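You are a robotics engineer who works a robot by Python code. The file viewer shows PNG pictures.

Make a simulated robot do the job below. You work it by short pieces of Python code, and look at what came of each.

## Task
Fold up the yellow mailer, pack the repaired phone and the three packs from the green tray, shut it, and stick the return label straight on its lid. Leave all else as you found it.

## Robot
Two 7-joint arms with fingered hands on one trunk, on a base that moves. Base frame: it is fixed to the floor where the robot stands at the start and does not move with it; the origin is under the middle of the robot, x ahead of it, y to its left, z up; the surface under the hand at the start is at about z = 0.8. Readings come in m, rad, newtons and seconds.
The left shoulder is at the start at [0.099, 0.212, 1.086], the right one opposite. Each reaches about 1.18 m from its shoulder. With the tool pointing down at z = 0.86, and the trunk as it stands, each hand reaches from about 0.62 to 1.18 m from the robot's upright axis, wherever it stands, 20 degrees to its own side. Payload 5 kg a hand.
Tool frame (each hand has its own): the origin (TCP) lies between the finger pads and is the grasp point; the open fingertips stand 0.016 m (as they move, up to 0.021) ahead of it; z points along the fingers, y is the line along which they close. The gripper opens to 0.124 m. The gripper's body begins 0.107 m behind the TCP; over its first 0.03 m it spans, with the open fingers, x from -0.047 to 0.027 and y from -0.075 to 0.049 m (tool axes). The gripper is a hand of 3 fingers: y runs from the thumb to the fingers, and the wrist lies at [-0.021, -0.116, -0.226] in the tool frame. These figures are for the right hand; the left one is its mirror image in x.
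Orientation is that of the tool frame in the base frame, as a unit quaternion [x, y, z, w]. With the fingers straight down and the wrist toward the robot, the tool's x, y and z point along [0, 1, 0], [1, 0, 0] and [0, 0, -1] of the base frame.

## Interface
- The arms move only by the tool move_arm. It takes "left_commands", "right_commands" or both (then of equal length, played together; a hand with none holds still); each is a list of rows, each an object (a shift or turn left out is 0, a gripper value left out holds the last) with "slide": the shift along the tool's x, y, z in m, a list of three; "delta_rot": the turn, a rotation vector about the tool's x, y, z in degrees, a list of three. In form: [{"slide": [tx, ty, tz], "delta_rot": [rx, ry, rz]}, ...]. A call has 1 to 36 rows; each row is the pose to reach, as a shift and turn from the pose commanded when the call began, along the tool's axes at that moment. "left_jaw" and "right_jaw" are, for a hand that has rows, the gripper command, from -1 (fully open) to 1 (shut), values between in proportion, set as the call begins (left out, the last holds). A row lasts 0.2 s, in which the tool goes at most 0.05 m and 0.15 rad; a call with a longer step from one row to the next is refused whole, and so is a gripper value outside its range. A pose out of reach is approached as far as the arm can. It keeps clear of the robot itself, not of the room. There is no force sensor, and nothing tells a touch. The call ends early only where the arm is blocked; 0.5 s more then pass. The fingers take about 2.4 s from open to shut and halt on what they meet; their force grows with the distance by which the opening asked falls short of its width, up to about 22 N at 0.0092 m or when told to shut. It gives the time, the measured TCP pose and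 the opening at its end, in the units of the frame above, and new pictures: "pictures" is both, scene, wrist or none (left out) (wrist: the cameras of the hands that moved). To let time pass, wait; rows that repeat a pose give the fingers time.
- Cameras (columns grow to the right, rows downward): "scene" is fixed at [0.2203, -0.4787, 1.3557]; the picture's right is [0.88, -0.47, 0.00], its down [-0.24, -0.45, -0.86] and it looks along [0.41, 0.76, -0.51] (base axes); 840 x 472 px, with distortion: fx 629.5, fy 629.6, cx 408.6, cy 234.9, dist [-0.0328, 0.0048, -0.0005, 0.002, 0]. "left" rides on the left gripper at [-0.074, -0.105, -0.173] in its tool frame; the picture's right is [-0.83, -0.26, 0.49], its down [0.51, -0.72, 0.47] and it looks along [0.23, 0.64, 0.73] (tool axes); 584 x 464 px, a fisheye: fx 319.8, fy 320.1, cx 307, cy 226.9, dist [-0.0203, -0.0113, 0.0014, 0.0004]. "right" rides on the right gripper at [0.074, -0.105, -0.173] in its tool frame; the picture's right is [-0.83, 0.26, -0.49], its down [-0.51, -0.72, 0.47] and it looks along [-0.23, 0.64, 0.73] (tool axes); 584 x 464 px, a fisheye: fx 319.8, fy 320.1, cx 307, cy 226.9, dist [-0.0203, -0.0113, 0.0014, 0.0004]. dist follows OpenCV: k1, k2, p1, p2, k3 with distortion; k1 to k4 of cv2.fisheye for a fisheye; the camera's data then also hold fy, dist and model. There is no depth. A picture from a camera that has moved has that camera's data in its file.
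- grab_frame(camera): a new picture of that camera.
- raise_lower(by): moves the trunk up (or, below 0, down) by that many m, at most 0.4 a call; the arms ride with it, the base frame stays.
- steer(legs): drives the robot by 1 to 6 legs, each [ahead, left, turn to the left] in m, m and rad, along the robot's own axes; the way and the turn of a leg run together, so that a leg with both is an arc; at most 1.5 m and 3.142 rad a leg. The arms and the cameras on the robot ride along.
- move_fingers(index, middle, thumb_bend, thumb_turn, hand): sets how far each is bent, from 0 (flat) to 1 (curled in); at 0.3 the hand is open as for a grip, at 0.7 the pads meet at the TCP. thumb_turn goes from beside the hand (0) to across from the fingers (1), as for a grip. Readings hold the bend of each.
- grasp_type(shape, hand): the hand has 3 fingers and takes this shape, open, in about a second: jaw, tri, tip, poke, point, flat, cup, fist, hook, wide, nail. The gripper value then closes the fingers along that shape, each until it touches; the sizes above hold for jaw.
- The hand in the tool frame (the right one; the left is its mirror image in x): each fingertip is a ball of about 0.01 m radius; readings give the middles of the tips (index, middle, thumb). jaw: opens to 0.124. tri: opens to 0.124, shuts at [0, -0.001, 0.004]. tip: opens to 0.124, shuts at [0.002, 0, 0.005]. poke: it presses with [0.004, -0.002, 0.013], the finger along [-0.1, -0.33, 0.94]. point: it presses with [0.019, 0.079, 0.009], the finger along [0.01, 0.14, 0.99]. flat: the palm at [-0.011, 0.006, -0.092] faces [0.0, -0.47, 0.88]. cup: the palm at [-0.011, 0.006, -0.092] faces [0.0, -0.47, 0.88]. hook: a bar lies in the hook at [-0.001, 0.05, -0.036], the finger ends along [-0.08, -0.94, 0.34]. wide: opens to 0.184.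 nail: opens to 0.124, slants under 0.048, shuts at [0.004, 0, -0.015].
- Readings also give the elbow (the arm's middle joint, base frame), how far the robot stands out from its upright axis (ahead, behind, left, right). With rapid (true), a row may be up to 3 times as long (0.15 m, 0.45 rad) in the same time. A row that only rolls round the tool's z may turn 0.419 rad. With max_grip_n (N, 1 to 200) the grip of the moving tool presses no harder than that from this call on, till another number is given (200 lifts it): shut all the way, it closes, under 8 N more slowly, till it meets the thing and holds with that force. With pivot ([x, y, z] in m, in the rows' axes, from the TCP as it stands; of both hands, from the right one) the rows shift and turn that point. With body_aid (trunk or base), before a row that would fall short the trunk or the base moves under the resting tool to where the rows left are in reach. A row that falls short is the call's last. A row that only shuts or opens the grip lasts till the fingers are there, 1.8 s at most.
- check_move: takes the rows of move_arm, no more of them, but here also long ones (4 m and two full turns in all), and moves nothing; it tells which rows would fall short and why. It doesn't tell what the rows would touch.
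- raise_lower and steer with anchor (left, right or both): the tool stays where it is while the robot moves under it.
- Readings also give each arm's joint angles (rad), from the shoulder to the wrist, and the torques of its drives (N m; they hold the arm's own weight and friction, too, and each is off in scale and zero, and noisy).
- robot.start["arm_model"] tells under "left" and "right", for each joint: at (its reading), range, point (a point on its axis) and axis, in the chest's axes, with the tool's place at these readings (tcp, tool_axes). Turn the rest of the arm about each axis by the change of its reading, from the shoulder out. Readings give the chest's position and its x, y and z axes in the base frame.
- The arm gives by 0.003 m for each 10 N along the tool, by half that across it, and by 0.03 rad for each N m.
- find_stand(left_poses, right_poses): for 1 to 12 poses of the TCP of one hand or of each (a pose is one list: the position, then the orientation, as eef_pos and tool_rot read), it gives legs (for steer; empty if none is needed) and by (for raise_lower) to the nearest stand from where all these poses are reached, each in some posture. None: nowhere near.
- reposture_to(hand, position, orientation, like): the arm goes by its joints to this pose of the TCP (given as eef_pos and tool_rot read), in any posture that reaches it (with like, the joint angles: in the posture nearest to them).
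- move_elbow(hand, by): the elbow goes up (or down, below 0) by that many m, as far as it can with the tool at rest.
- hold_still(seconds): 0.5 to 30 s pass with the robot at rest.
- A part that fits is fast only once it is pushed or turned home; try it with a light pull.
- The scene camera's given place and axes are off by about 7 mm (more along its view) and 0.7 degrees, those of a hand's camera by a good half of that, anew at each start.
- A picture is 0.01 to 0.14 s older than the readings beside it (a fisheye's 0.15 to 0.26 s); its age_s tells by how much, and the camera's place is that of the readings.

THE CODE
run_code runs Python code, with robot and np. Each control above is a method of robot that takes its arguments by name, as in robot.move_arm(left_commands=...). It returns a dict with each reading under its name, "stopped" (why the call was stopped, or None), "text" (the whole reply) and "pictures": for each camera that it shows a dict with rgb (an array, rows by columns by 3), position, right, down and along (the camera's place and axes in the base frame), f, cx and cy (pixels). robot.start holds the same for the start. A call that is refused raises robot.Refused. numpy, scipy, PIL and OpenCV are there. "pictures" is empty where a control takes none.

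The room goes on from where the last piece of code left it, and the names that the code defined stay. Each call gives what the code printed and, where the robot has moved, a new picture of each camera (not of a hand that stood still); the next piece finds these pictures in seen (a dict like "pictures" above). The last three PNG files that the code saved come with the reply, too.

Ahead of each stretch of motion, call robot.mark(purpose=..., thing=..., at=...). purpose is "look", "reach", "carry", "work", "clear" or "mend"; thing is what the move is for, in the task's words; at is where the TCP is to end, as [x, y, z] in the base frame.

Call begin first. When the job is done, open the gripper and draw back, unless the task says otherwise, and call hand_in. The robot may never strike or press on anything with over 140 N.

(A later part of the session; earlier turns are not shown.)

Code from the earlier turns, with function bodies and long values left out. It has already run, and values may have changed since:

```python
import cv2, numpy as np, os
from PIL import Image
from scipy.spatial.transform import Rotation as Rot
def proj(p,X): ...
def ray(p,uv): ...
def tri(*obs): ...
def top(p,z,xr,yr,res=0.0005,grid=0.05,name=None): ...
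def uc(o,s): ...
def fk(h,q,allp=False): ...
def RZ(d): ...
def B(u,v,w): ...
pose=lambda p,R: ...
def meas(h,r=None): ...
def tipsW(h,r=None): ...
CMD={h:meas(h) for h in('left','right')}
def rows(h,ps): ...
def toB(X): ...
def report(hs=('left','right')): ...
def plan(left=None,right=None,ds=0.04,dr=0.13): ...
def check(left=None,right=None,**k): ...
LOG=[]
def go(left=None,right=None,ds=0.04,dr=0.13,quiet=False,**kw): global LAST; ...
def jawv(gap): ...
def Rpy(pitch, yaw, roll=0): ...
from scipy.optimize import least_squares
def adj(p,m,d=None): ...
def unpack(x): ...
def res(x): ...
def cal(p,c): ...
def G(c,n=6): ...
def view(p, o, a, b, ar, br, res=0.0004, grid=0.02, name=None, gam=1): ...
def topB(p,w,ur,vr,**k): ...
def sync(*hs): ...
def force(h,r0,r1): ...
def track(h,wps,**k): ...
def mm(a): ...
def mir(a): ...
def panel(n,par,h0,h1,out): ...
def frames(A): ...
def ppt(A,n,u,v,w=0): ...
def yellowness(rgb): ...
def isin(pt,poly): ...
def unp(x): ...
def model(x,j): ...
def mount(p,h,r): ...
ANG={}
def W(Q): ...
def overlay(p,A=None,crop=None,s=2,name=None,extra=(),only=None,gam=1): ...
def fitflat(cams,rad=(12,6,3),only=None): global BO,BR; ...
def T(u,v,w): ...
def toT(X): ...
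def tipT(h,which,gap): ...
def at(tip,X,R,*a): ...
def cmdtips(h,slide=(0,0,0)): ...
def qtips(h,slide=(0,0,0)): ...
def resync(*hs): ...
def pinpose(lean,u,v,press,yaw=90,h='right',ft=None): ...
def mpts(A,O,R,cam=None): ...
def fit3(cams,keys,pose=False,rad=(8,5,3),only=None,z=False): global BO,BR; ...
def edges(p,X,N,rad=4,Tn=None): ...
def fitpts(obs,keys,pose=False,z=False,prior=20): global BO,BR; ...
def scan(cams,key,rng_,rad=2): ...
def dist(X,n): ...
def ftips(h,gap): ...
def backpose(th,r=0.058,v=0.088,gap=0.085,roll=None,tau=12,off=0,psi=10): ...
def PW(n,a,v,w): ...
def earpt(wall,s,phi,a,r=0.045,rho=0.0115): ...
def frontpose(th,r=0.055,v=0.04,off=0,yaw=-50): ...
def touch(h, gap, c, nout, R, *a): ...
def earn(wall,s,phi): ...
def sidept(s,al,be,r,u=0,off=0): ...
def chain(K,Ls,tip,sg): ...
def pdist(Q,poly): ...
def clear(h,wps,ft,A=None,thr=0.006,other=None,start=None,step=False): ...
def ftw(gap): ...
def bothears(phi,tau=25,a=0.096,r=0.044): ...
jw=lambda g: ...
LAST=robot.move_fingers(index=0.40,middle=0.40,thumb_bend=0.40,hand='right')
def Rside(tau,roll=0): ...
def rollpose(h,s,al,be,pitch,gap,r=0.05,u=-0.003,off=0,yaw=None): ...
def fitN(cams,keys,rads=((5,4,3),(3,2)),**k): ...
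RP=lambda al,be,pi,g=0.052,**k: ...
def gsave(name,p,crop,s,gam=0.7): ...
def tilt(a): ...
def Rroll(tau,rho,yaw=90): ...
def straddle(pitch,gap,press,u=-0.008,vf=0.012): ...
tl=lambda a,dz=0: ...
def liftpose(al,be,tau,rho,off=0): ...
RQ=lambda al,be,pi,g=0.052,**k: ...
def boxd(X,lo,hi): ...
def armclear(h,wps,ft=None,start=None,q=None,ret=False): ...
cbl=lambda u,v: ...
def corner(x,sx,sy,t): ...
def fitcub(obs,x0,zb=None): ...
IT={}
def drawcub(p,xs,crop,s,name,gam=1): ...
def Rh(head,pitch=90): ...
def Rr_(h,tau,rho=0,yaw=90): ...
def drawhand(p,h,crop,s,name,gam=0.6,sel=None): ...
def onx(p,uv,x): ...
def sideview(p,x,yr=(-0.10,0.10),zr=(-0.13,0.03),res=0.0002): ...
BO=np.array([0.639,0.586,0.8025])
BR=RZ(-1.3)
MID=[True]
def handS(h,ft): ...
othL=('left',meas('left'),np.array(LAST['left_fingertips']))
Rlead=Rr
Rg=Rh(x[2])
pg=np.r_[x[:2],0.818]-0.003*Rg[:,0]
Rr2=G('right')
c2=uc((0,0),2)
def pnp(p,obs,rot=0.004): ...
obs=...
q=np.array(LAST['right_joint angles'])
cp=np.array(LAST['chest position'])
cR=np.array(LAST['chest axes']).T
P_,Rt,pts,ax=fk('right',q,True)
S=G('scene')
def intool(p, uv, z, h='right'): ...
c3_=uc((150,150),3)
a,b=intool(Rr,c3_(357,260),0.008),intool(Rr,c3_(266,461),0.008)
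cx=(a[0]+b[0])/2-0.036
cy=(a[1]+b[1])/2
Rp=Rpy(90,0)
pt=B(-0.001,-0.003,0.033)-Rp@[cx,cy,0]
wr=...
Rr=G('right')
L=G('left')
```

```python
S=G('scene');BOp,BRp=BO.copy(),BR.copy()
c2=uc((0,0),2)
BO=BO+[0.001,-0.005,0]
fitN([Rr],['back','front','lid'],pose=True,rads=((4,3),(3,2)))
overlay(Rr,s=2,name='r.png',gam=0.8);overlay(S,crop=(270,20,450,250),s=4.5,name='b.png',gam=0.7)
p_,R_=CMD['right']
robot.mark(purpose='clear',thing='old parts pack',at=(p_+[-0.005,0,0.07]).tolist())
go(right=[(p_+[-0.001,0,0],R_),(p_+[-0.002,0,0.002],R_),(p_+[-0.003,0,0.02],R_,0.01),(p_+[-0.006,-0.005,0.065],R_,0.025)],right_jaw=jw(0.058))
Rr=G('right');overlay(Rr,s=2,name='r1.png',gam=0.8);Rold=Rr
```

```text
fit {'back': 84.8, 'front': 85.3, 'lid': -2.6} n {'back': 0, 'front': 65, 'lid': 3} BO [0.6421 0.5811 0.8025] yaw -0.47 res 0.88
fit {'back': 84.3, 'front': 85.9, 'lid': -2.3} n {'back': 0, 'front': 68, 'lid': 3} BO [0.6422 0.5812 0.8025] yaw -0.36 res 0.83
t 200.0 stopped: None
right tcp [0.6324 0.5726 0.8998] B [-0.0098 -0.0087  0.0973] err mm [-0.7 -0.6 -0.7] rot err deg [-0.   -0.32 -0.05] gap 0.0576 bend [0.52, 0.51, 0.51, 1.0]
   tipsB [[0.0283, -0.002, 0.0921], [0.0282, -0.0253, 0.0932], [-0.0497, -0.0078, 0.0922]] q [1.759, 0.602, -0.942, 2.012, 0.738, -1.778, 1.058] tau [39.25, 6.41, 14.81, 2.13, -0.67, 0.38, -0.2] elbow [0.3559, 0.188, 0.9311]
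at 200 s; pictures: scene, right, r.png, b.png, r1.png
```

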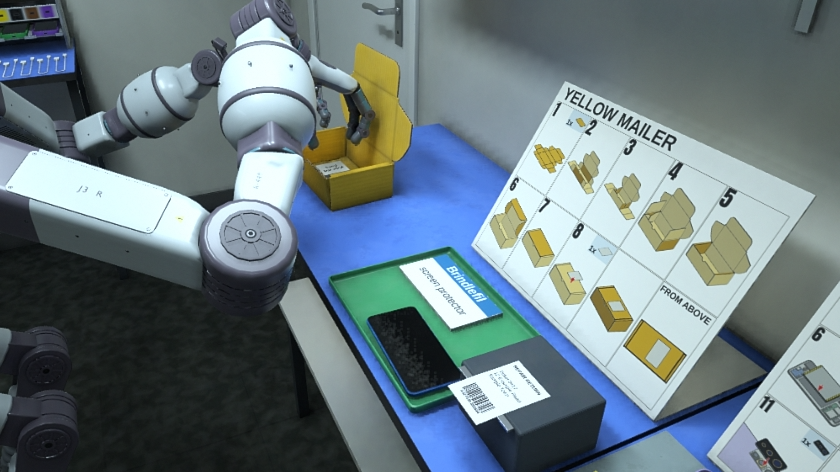

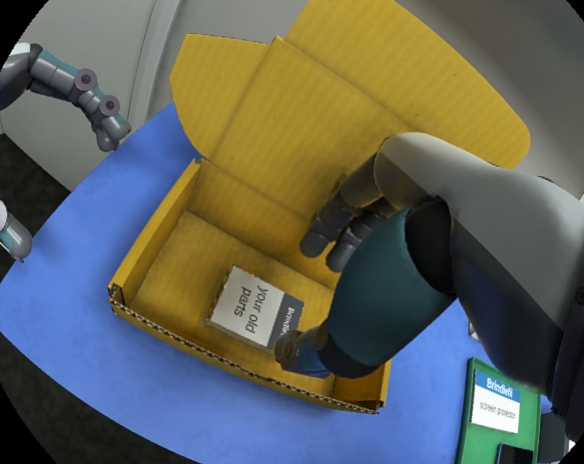

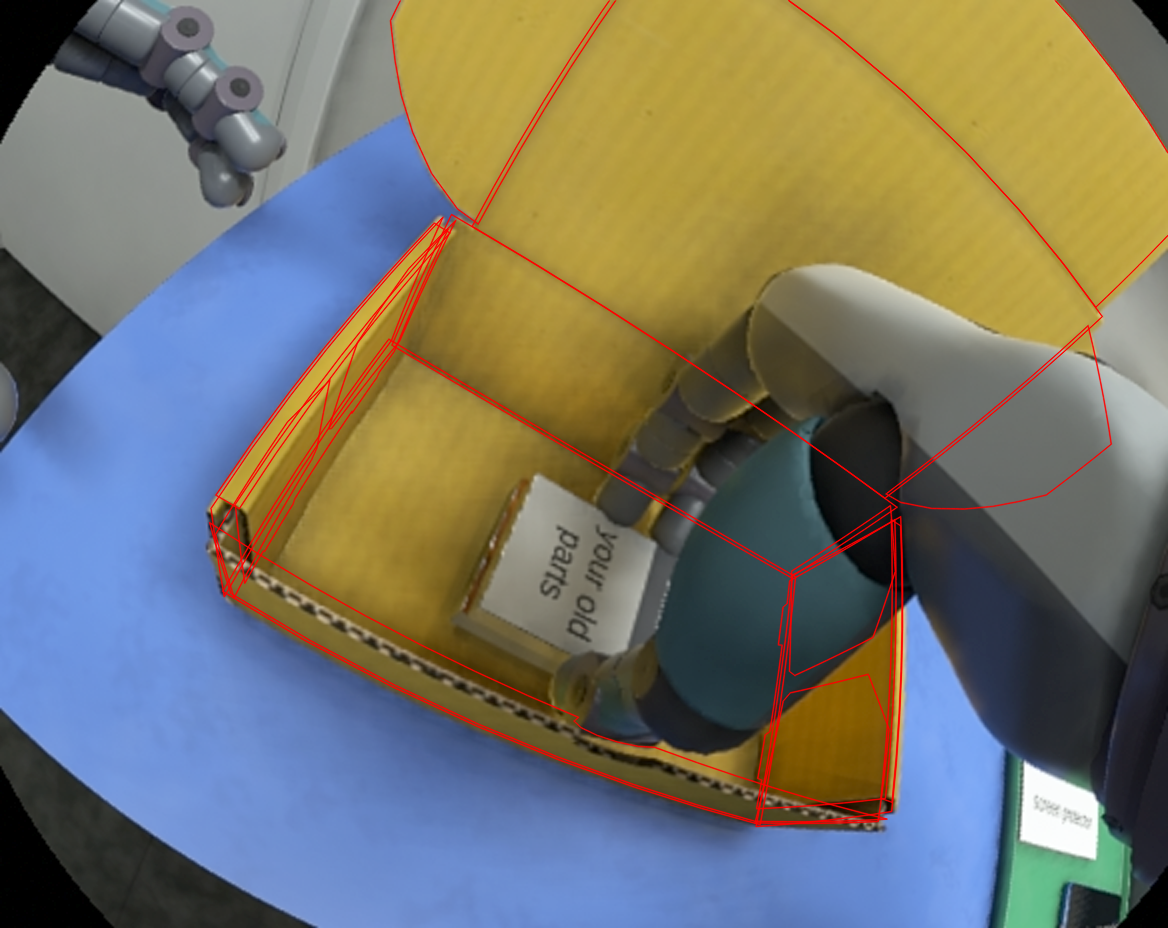

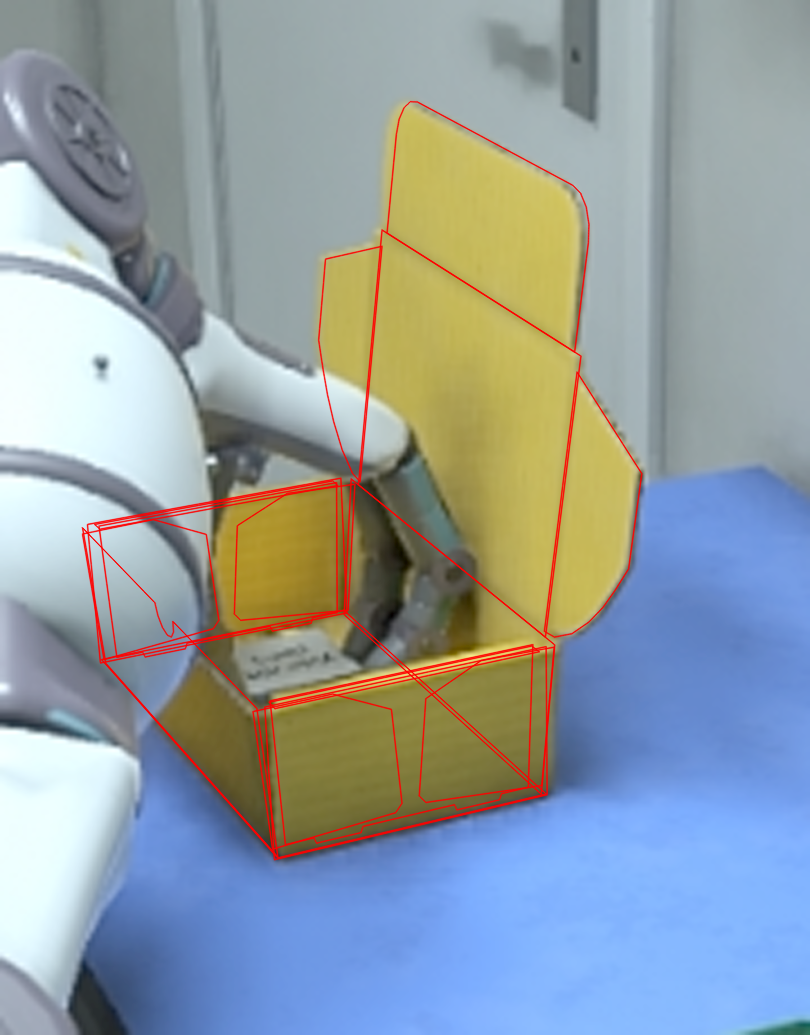

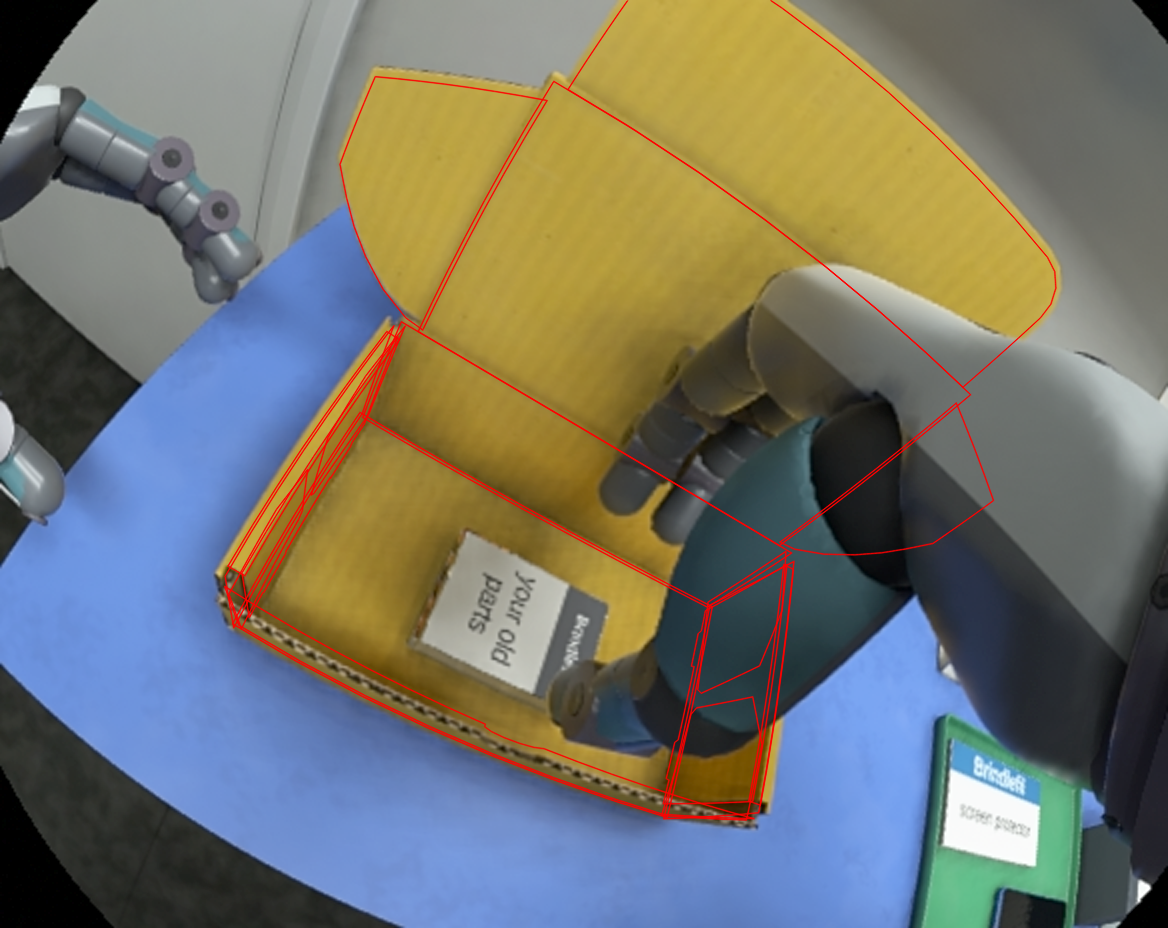

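```python
BO=np.array([0.6410,0.5815,0.8025]);BR=RZ(-0.9);ANG.update(back=83.5,front=83.5,lid=-1)
def room(g,pitch,wlow,two,dy=0):
    MID[0]=not two;ft=ftips('right',g);ft[:,1]+=dy;R=BR.T@Rpy(pitch,0);nm,C,rd=handS('right',ft);X=C@R.T;t=ft@R.T;X[:,2]+=wlow-t[:,2].min();MID[0]=True
    th=np.radians(83.5)
    back=(0.0605+X[:,2]/np.tan(th)-rd/np.sin(th)-X[:,0])
    H=0.0675;dz=np.maximum(X[:,2]-H,0);ok=dz<rd
    fr=(X[:,0]-np.sqrt(np.maximum(rd**2-dz**2,0))+0.0605+np.minimum(X[:,2],H)/np.tan(th))[ok]
    return back.min()+fr.min(),(back.min()-fr.min())/2,str(nm[back.argmin()]),str(nm[ok][fr.argmin()])
for nm,g,w0 in(('prot',0.085,0.035),('phone',0.077,0.041)):
    for two in(False,True):
        for pitch in(90,85,80,75):
            print(nm,'two' if two else 'three',pitch,[(round(dw*1000),round(room(g,pitch,w0+dw,two)[0]*1000,1)) for dw in(0,0.005,0.01,0.015,0.02,0.025)],room(g,pitch,w0,two)[1:])
```

```text
prot three 90 [(0, np.float64(-10.8)), (5, np.float64(-9.6)), (10, np.float64(-8.5)), (15, np.float64(-6.2)), (20, np.float64(-4.5)), (25, np.float64(-2.7))] (np.float64(-0.0033535630598918818), 'middle1', 'thumb2')
prot three 85 [(0, np.float64(-9.8)), (5, np.float64(-8.7)), (10, np.float64(-7.6)), (15, np.float64(-5.2)), (20, np.float64(-3.2)), (25, np.float64(-0.3))] (np.float64(-0.001120767768464858), 'middle2', 'thumb2')
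prot three 80 [(0, np.float64(-8.3)), (5, np.float64(-7.1)), (10, np.float64(-5.9)), (15, np.float64(-3.9)), (20, np.float64(-0.9)), (25, np.float64(2.6))] (np.float64(0.0010034953990576937), 'middle2', 'thumb2')
prot three 75 [(0, np.float64(-7.0)), (5, np.float64(-5.3)), (10, np.float64(-3.3)), (15, np.float64(-1.7)), (20, np.float64(2.3)), (25, np.float64(5.4))] (np.float64(0.003662376661733998), 'middle2', 'thumb2')
prot two 90 [(0, np.float64(-5.8)), (5, np.float64(-4.6)), (10, np.float64(-3.4)), (15, np.float64(-1.1)), (20, np.float64(0.5)), (25, np.float64(2.3))] (np.float64(-0.0008382656350731186), 'index2', 'thumb2')
prot two 85 [(0, np.float64(-5.3)), (5, np.float64(-4.1)), (10, np.float64(-3.1)), (15, np.float64(-0.7)), (20, np.float64(1.4)), (25, np.float64(4.3))] (np.float64(0.0011401359067955362), 'index2', 'thumb2')
prot two 80 [(0, np.float64(-3.9)), (5, np.float64(-2.7)), (10, np.float64(-1.5)), (15, np.float64(0.5)), (20, np.float64(3.6)), (25, np.float64(7.0))] (np.float64(0.003204770310632644), 'index2', 'thumb2')
prot two 75 [(0, np.float64(-2.8)), (5, np.float64(-1.1)), (10, np.float64(1.0)), (15, np.float64(2.6)), (20, np.float64(6.6)), (25, np.float64(9.6))] (np.float64(0.005787269778380283), 'index2', 'thumb2')
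phone three 90 [(0, np.float64(-5.4)), (5, np.float64(-4.1)), (10, np.float64(-1.6)), (15, np.float64(0.5)), (20, np.float64(2.4)), (25, np.float64(5.2))] (np.float64(-0.004088729458477723), 'middle1', 'thumb2')
phone three 85 [(0, np.float64(-2.9)), (5, np.float64(-1.8)), (10, np.float64(0.9)), (15, np.float64(3.2)), (20, np.float64(6.3)), (25, np.float64(8.8))] (np.float64(-0.0010895215188738917), 'middle2', 'thumb2')
phone three 80 [(0, np.float64(-1.8)), (5, np.float64(-0.3)), (10, np.float64(1.9)), (15, np.float64(5.3)), (20, np.float64(9.2)), (25, np.float64(11.6))] (np.float64(0.0010587379109247134), 'middle2', 'thumb2')
phone three 75 [(0, np.float64(-0.2)), (5, np.float64(2.1)), (10, np.float64(3.8)), (15, np.float64(8.1)), (20, np.float64(11.6)), (25, np.float64(15.1))] (np.float64(0.0033867628134744998), 'middle2', 'thumb2')
phone two 90 [(0, np.float64(1.0)), (5, np.float64(2.3)), (10, np.float64(4.8)), (15, np.float64(6.9)), (20, np.float64(8.8)), (25, np.float64(11.6))] (np.float64(-0.0008963750958307188), 'index1', 'thumb2')
phone two 85 [(0, np.float64(1.7)), (5, np.float64(2.7)), (10, np.float64(5.5)), (15, np.float64(7.7)), (20, np.float64(10.9)), (25, np.float64(13.4))] (np.float64(0.0011862034576370288), 'index2', 'thumb2')
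phone two 80 [(0, np.float64(2.7)), (5, np.float64(4.1)), (10, np.float64(6.4)), (15, np.float64(9.7)), (20, np.float64(13.7)), (25, np.float64(16.0))] (np.float64(0.0032846838316380003), 'index2', 'thumb2')
phone two 75 [(0, np.float64(4.1)), (5, np.float64(6.4)), (10, np.float64(8.1)), (15, np.float64(12.5)), (20, np.float64(15.9)), (25, np.float64(19.4))] (np.float64(0.00554598888587063), 'index2', 'thumb2')
at 200 s; pictures: none, as the robot has not moved
```

```python
x=IT['prot'];Rg=Rh(x[2]);pre=np.array([0.630,0.158,0.856])
robot.mark(purpose='reach',thing='screen protector pack',at=[0.63,0.158,0.818])
wr=[(B(-0.025,-0.09,0.108),CMD['right'][1],0.045),(np.array([0.62,0.24,0.90]),Rg,0.048),(pre+[0,0.008,0.01],Rg,0.04),(pre,Rg,0.015)]
clear('right',wr,ftips('right',0.09),thr=0.012,step=True);armclear('right',wr,ftips('right',0.124))
go(right=wr,quiet=True)
LAST=robot.grasp_type(shape='tip',hand='right');LOG.append(LAST);report(('right',));print(LAST['right_fingertips'])
S=G('scene');Rr=G('right')
drawcub(Rr,[IT[k] for k in('prot','phone')],(0,0,584,464),2,'r.png');gsave('s.png',S,(370,170,540,350),6,0.7)
```

```text
12 steps []
right {'tray': (24, 'indextip', 11), 'printer': (159, 'palm', 11), 'card': (28, 'middle2', 10), 'pack': (17, 'thumbtip', 11), 'table': (40, 'indextip', 11)} margin 0.24 err 0.0000 q [ 1.44  1.29 -0.68  1.85  1.1  -1.2   0.54]
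t 203.8 stopped: None
right tcp [0.6291 0.1574 0.8576] B [-0.0052 -0.4242  0.0551] err mm [-0.9 -0.6  1.6] rot err deg [ 0.08 -0.08 -0.01] gap 0.1175 bend [0.3, 0.92, 0.34, 0.98]
   tipsB [[0.0658, -0.4255, 0.052], [-0.0095, -0.4368, 0.1091], [-0.0754, -0.4213, 0.0518]] q [1.447, 1.297, -0.682, 1.852, 1.108, -1.203, 0.541] tau [26.34, 25.22, 16.94, 0.67, -0.11, 0.77, -0.23] elbow [0.1065, -0.0217, 1.0022]
[[0.0014, 0.071, 0.0032], [-0.0126, -0.0037, -0.054], [0.0003, -0.0702, 0.0032]]
at 205 s; pictures: scene, right, r.png, s.png
```

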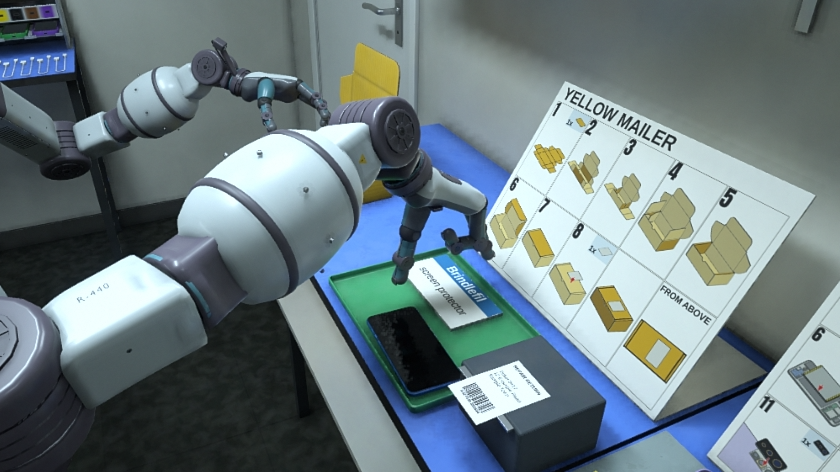

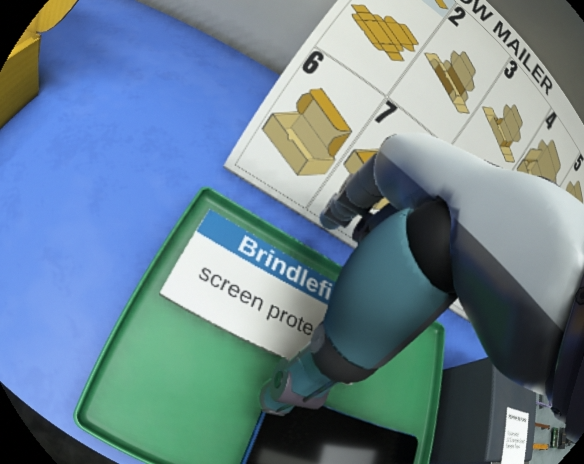

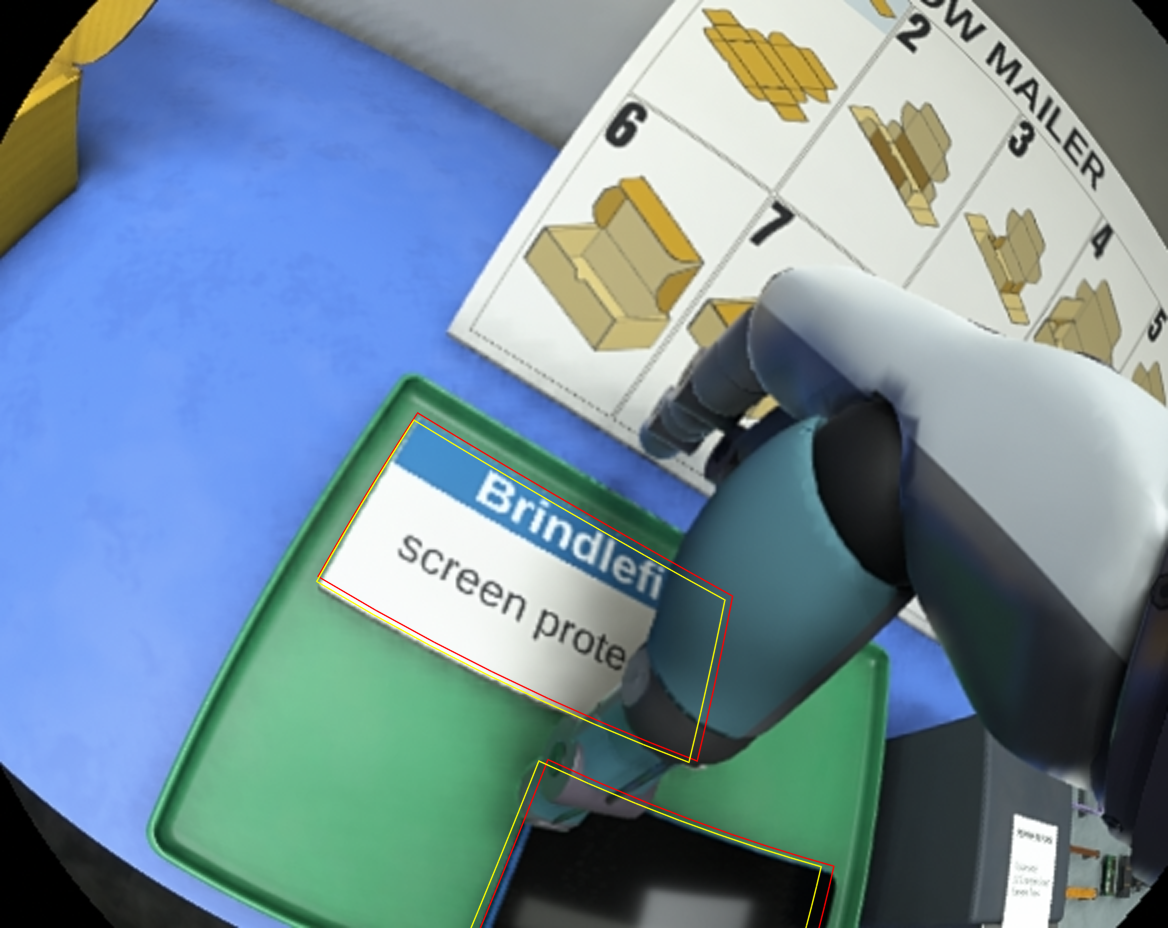

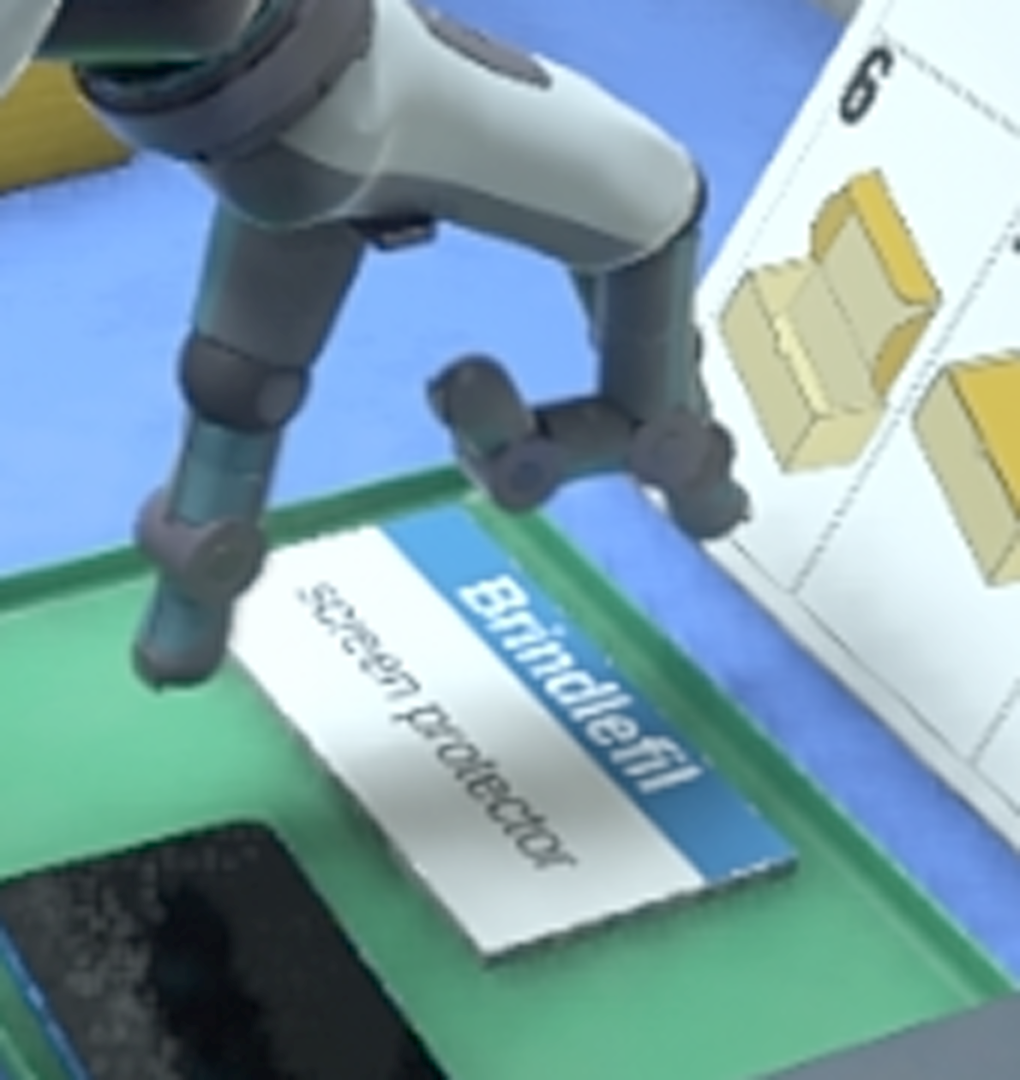

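```python
r0=LAST
go(right=[(np.array([0.6295,0.158,0.838]),Rg,0.009),(np.array([0.6295,0.158,0.8245]),Rg,0.005),(np.array([0.629,0.158,0.821]),Rg,0.002),(np.array([0.626,0.1582,0.8185]),Rg,0.002),(np.array([0.621,0.1585,0.8165]),Rg,0.002)],right_jaw=jawv(0.092))
print(LAST['right_fingertips'],tipsW('right'),force('right',r0,LAST))
S=G('scene');Rr=G('right')
drawcub(Rr,[IT[k] for k in('prot','phone')],(100,150,450,464),3,'r.png');drawcub(S,[IT[k] for k in('prot','phone')],(380,220,520,340),8,'s.png',0.7)
```

```text
t 209.7 stopped: None
right tcp [0.6212 0.1583 0.82  ] B [-0.0132 -0.4235  0.0175] err mm [ 0.2 -0.2  3.5] rot err deg [ 0.07 -0.25 -0.01] gap 0.0907 bend [0.41, 0.95, 0.41, 0.99]
   tipsB [[0.0404, -0.4262, 0.0131], [-0.0186, -0.436, 0.0777], [-0.0665, -0.4214, 0.0133]] q [1.374, 1.316, -0.693, 1.869, 1.075, -1.126, 0.572] tau [20.77, 26.09, 13.55, 0.83, -0.09, 0.06, -0.28] elbow [0.094, -0.0207, 0.9988]
[[-0.0007, 0.0536, 0.0046], [-0.0126, -0.0047, -0.0602], [0.0, -0.0534, 0.004]] [[0.6747 0.1547 0.8156]
 [0.6156 0.1459 0.8802]
 [0.5679 0.1612 0.8158]] [-1.4 -1.1 -6. ]
at 210 s; pictures: scene, right, r.png, s.png
```

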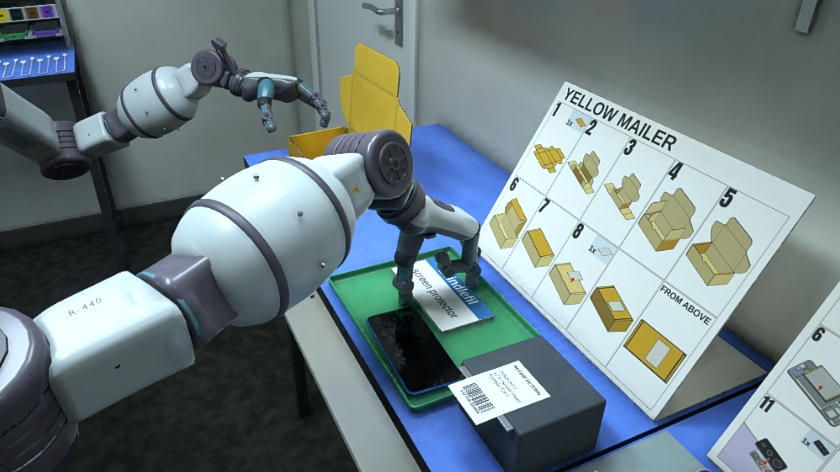

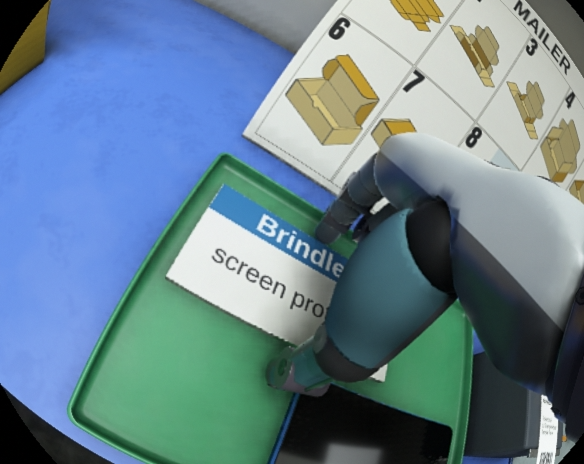

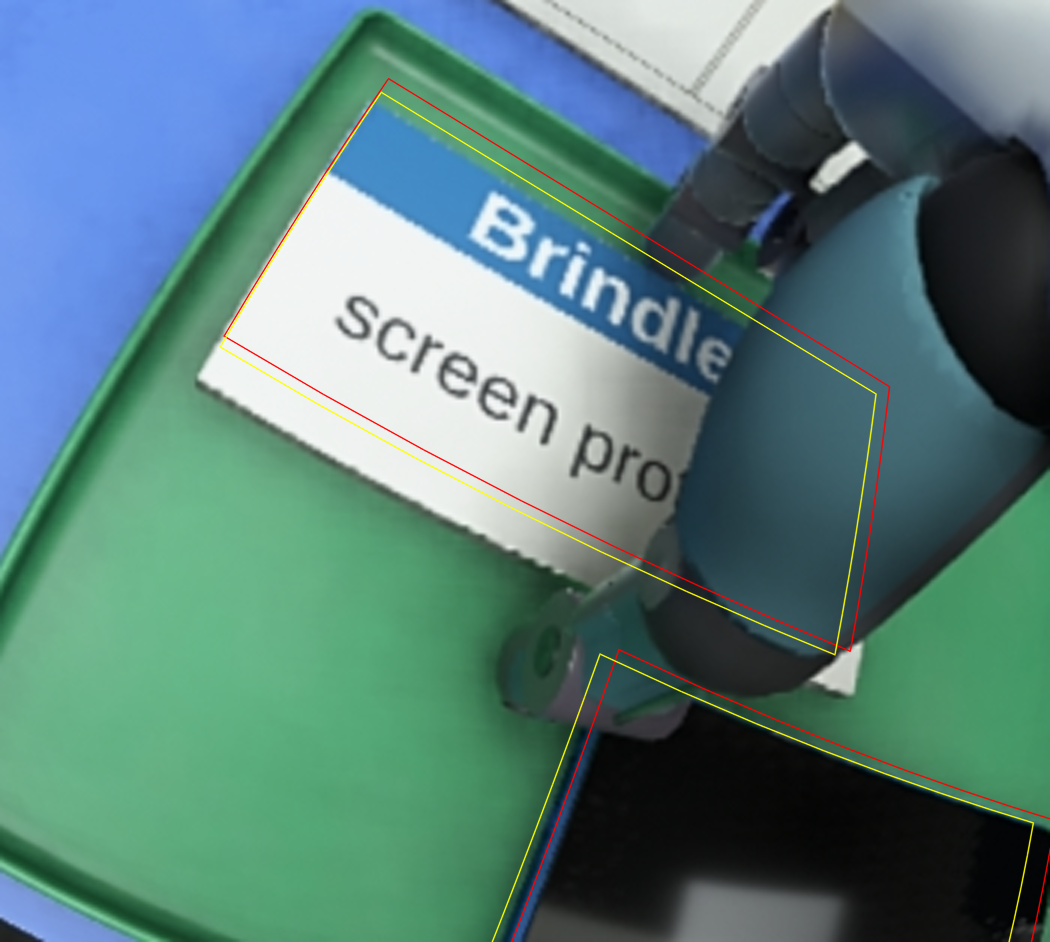

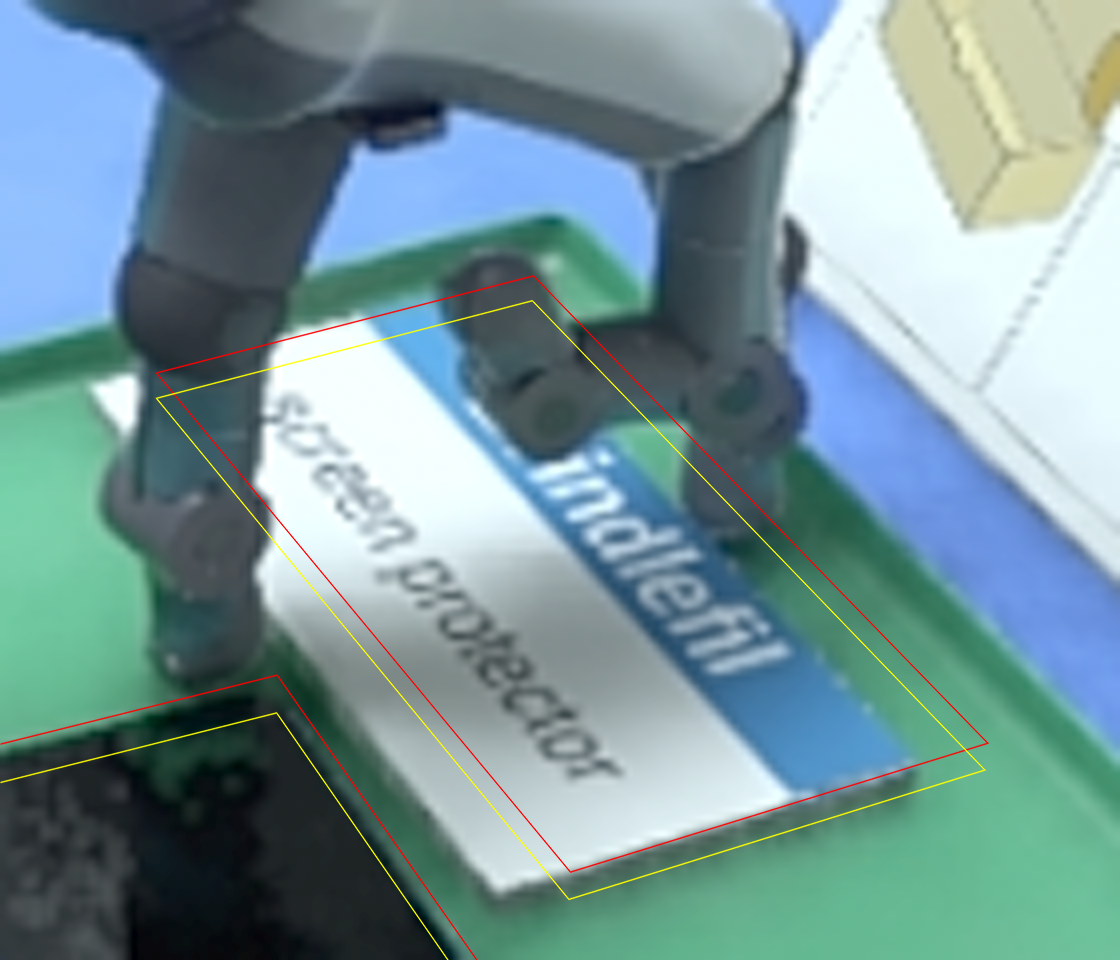

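```python
p_,R_=CMD['right']
go(right=[(p_+[0.002,0,0],R_)]*3,right_jaw=1,max_grip_n=8);zg=meas('right')[0][2];print(LAST['right_fingertips'])
robot.mark(purpose='carry',thing='screen protector pack',at=B(0,0,0.047).tolist())
go(right=[(p_+[0.002,0,0.012],R_,0.004),(p_+[0.002,0.002,0.03],R_,0.009)]);print(LAST['right_fingertips'])
S=G('scene');Rr=G('right')
gsave('r.png',Rr,(100,150,450,464),3,0.9);gsave('s.png',S,(380,200,520,340),8,0.7)
```

```text
t 210.6 stopped: None
right tcp [0.6227 0.1604 0.8193] B [-0.0117 -0.4213  0.0168] err mm [-0.3  1.9  2.8] rot err deg [-0.   -0.16 -0.01] gap 0.0779 bend [0.45, 0.99, 0.44, 1.0]
   tipsB [[0.0354, -0.4233, 0.0124], [-0.016, -0.4332, 0.0842], [-0.0622, -0.4193, 0.0127]] q [1.375, 1.311, -0.693, 1.866, 1.073, -1.129, 0.572] tau [20.57, 25.13, 13.11, 0.75, 0.04, 0.13, -0.26] elbow [0.0948, -0.0196, 0.9943]
[[-0.0002, 0.0471, 0.0045], [-0.012, -0.0037, -0.0674], [0.0001, -0.0506, 0.004]]
t 212.3 stopped: None
right tcp [0.624  0.1609 0.8475] B [-0.0104 -0.4208  0.045 ] err mm [1.  0.4 1. ] rot err deg [-0.08 -0.08 -0.01] gap 0.0453 bend [0.56, 0.93, 0.55, 1.0]
   tipsB [[0.0209, -0.4213, 0.0408], [-0.0164, -0.4338, 0.1019], [-0.0434, -0.4193, 0.0423]] q [1.412, 1.304, -0.672, 1.869, 1.094, -1.187, 0.559] tau [25.39, 25.15, 16.88, 0.69, -0.1, 0.75, -0.14] elbow [0.0998, -0.021, 1.0003]
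[[0.0007, 0.0313, 0.0042], [-0.0133, -0.0054, -0.0569], [0.0003, -0.033, 0.0027]]
at 213 s; pictures: scene, right, r.png, s.png
```

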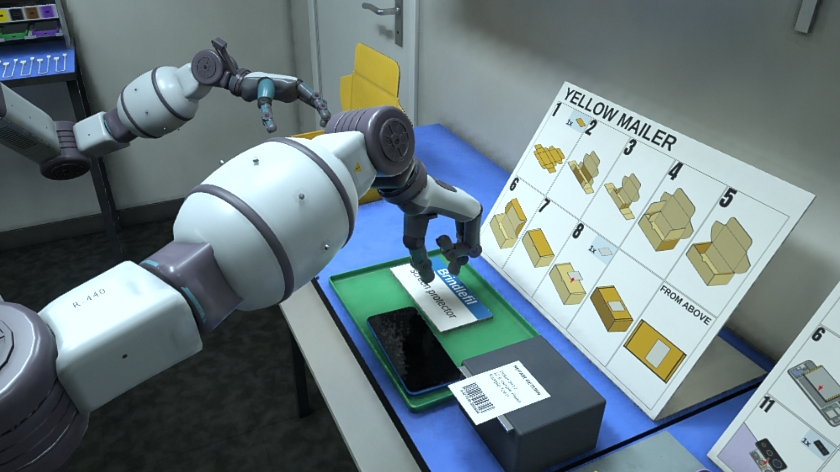

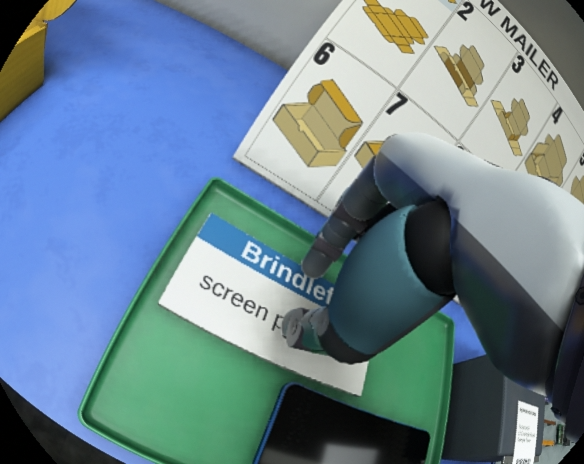

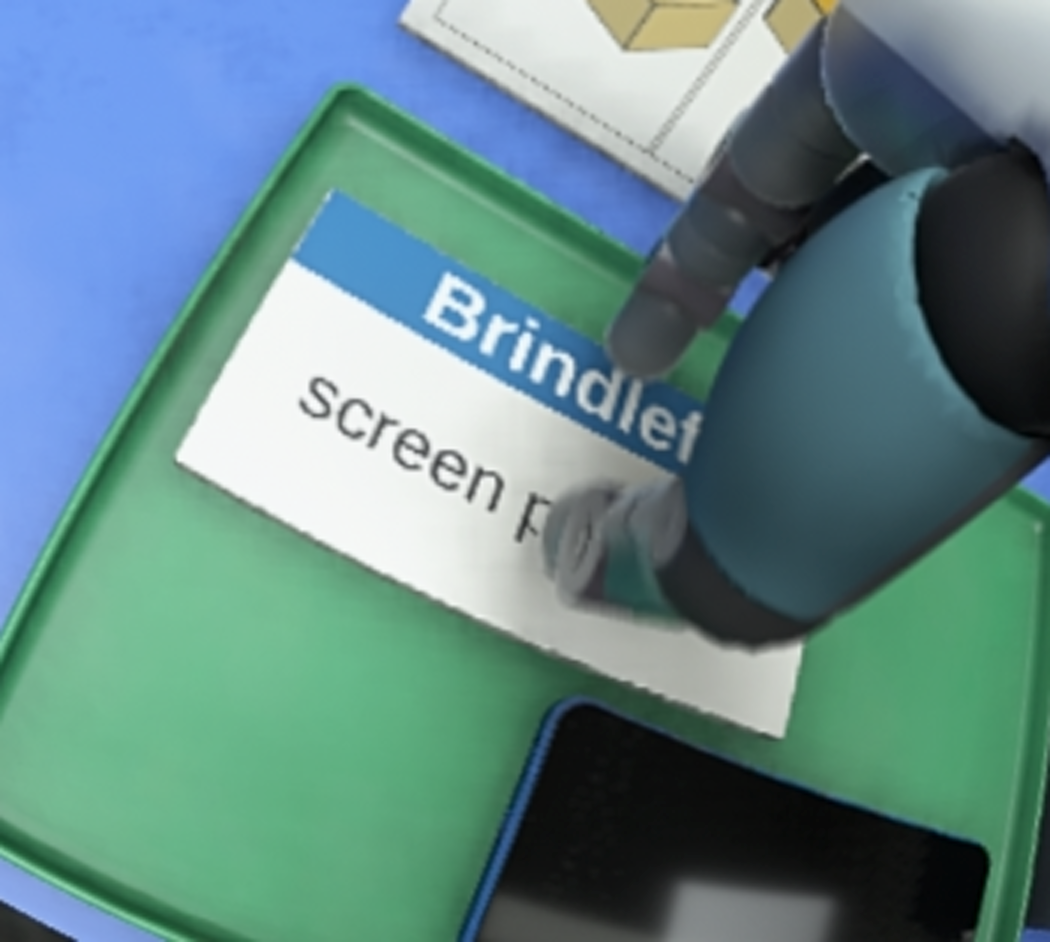

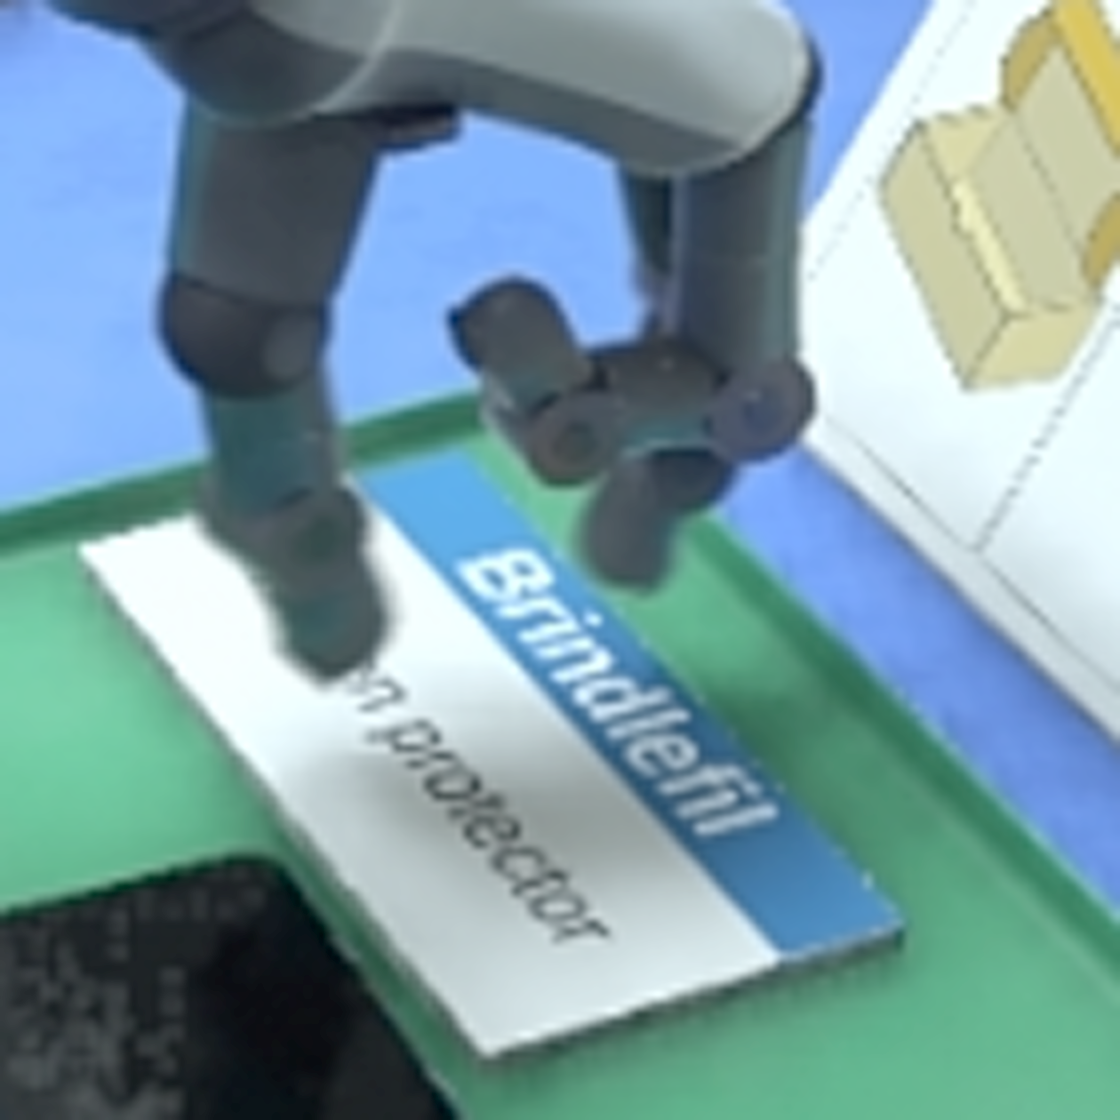

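```python
S=G('scene',12);Rr=G('right',12);L=G('left',12)
def crop(p,c,s,gam=0.6):
    im=cv2.resize(p['rgb'][c[1]:c[3],c[0]:c[2]],None,fx=s,fy=s,interpolation=cv2.INTER_LANCZOS4);return (255*(im/255.)**gam).astype(np.uint8)
a=np.hstack([crop(Rold,(90,110,140,160),10),crop(Rold,(0,215,50,265),10),crop(Rlead,(255,95,305,145),10)])
b=np.hstack([crop(Rr,(280,290,340,350),8.33)[:500,:500],crop(Rr,(295,235,345,285),10),crop(L,(305,345,355,395),10)])
c=np.hstack([crop(S,(400,245,450,295),10),crop(S,(440,235,490,285),10),crop(S,(250,95,300,145),10)])
Image.fromarray(np.vstack([a,b,c])).save('a.png')
```

```text
at 214 s; pictures: a.png
```

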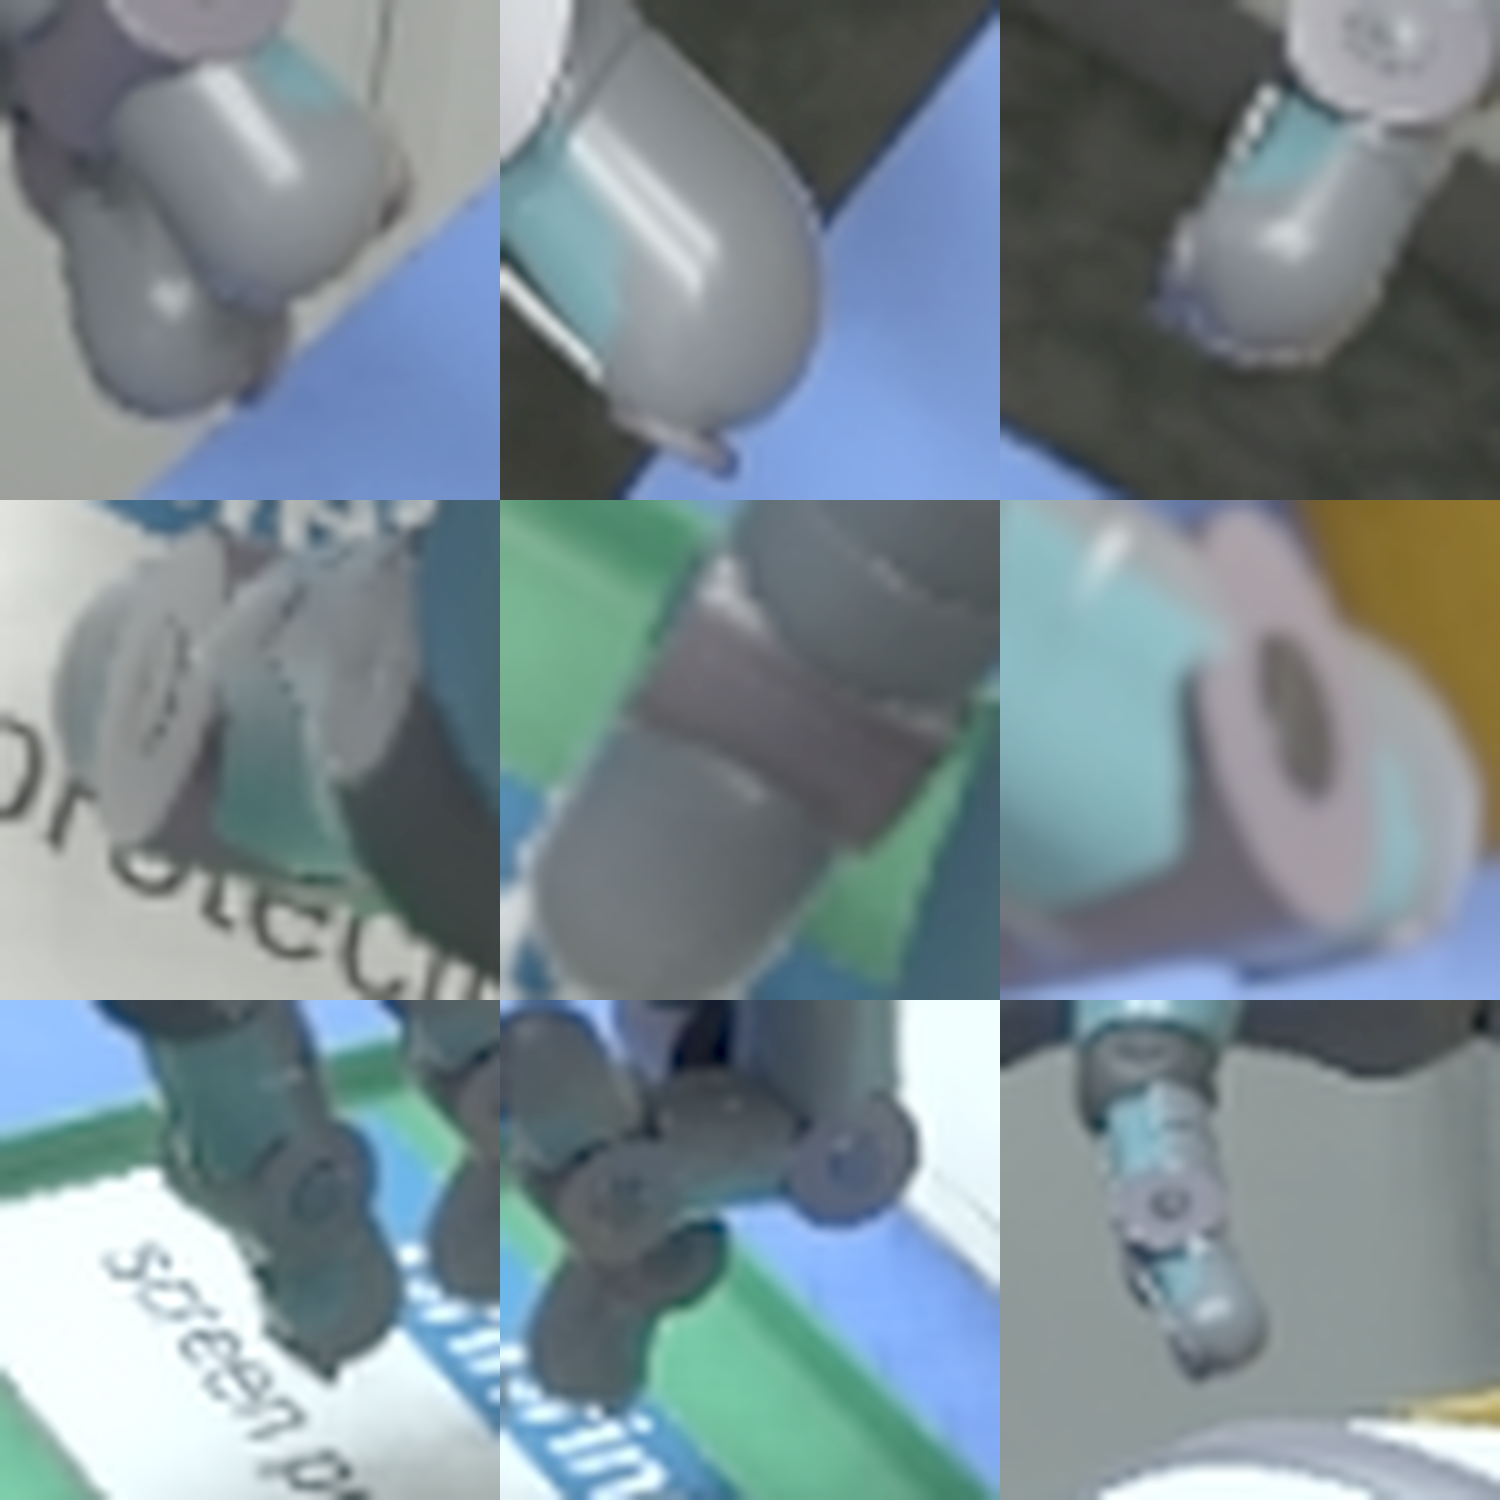

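```python
cs=uc((380,200),8);cr=uc((100,150),3)
IT['prot']=fitcub([(S,(-1,1,1),cs(78,547)),(S,(-1,-1,1),cs(484,1057)),(S,(1,-1,1),cs(905,922)),(S,(1,-1,0),cs(904,948)),(S,(1,1,1),cs(468,452)),(Rr,(-1,1,1),cr(174,460)),(Rr,(1,1,1),cr(333,190)),(Rr,(-1,-1,1),cr(784,739))],IT['prot'],zb=0.802)
a=top(S,0.8095,(0.46,0.72),(-0.03,0.28),res=0.0004,grid=0.02);b=top(Rr,0.8095,(0.46,0.72),(-0.03,0.28),res=0.0004,grid=0.02)
Image.fromarray(np.hstack([a,b])).save('t.png')
print('rim BL',tri((S,cs(478,396)),(Rr,cr(343,86))))
```

```text
c 0.6210 0.1596 yaw -3.0 size 0.0850 0.1699 top 0.8080 bottom 0.8020 th 0.0060 [0.9 0.5 0.5 0.6 1.4 0.6 0.7 0.5]
rim BL (array([0.6847, 0.2533, 0.8157]), [array([ 2.8, -3.1]), array([-4.1,  7.4])])
at 214 s; pictures: t.png
```

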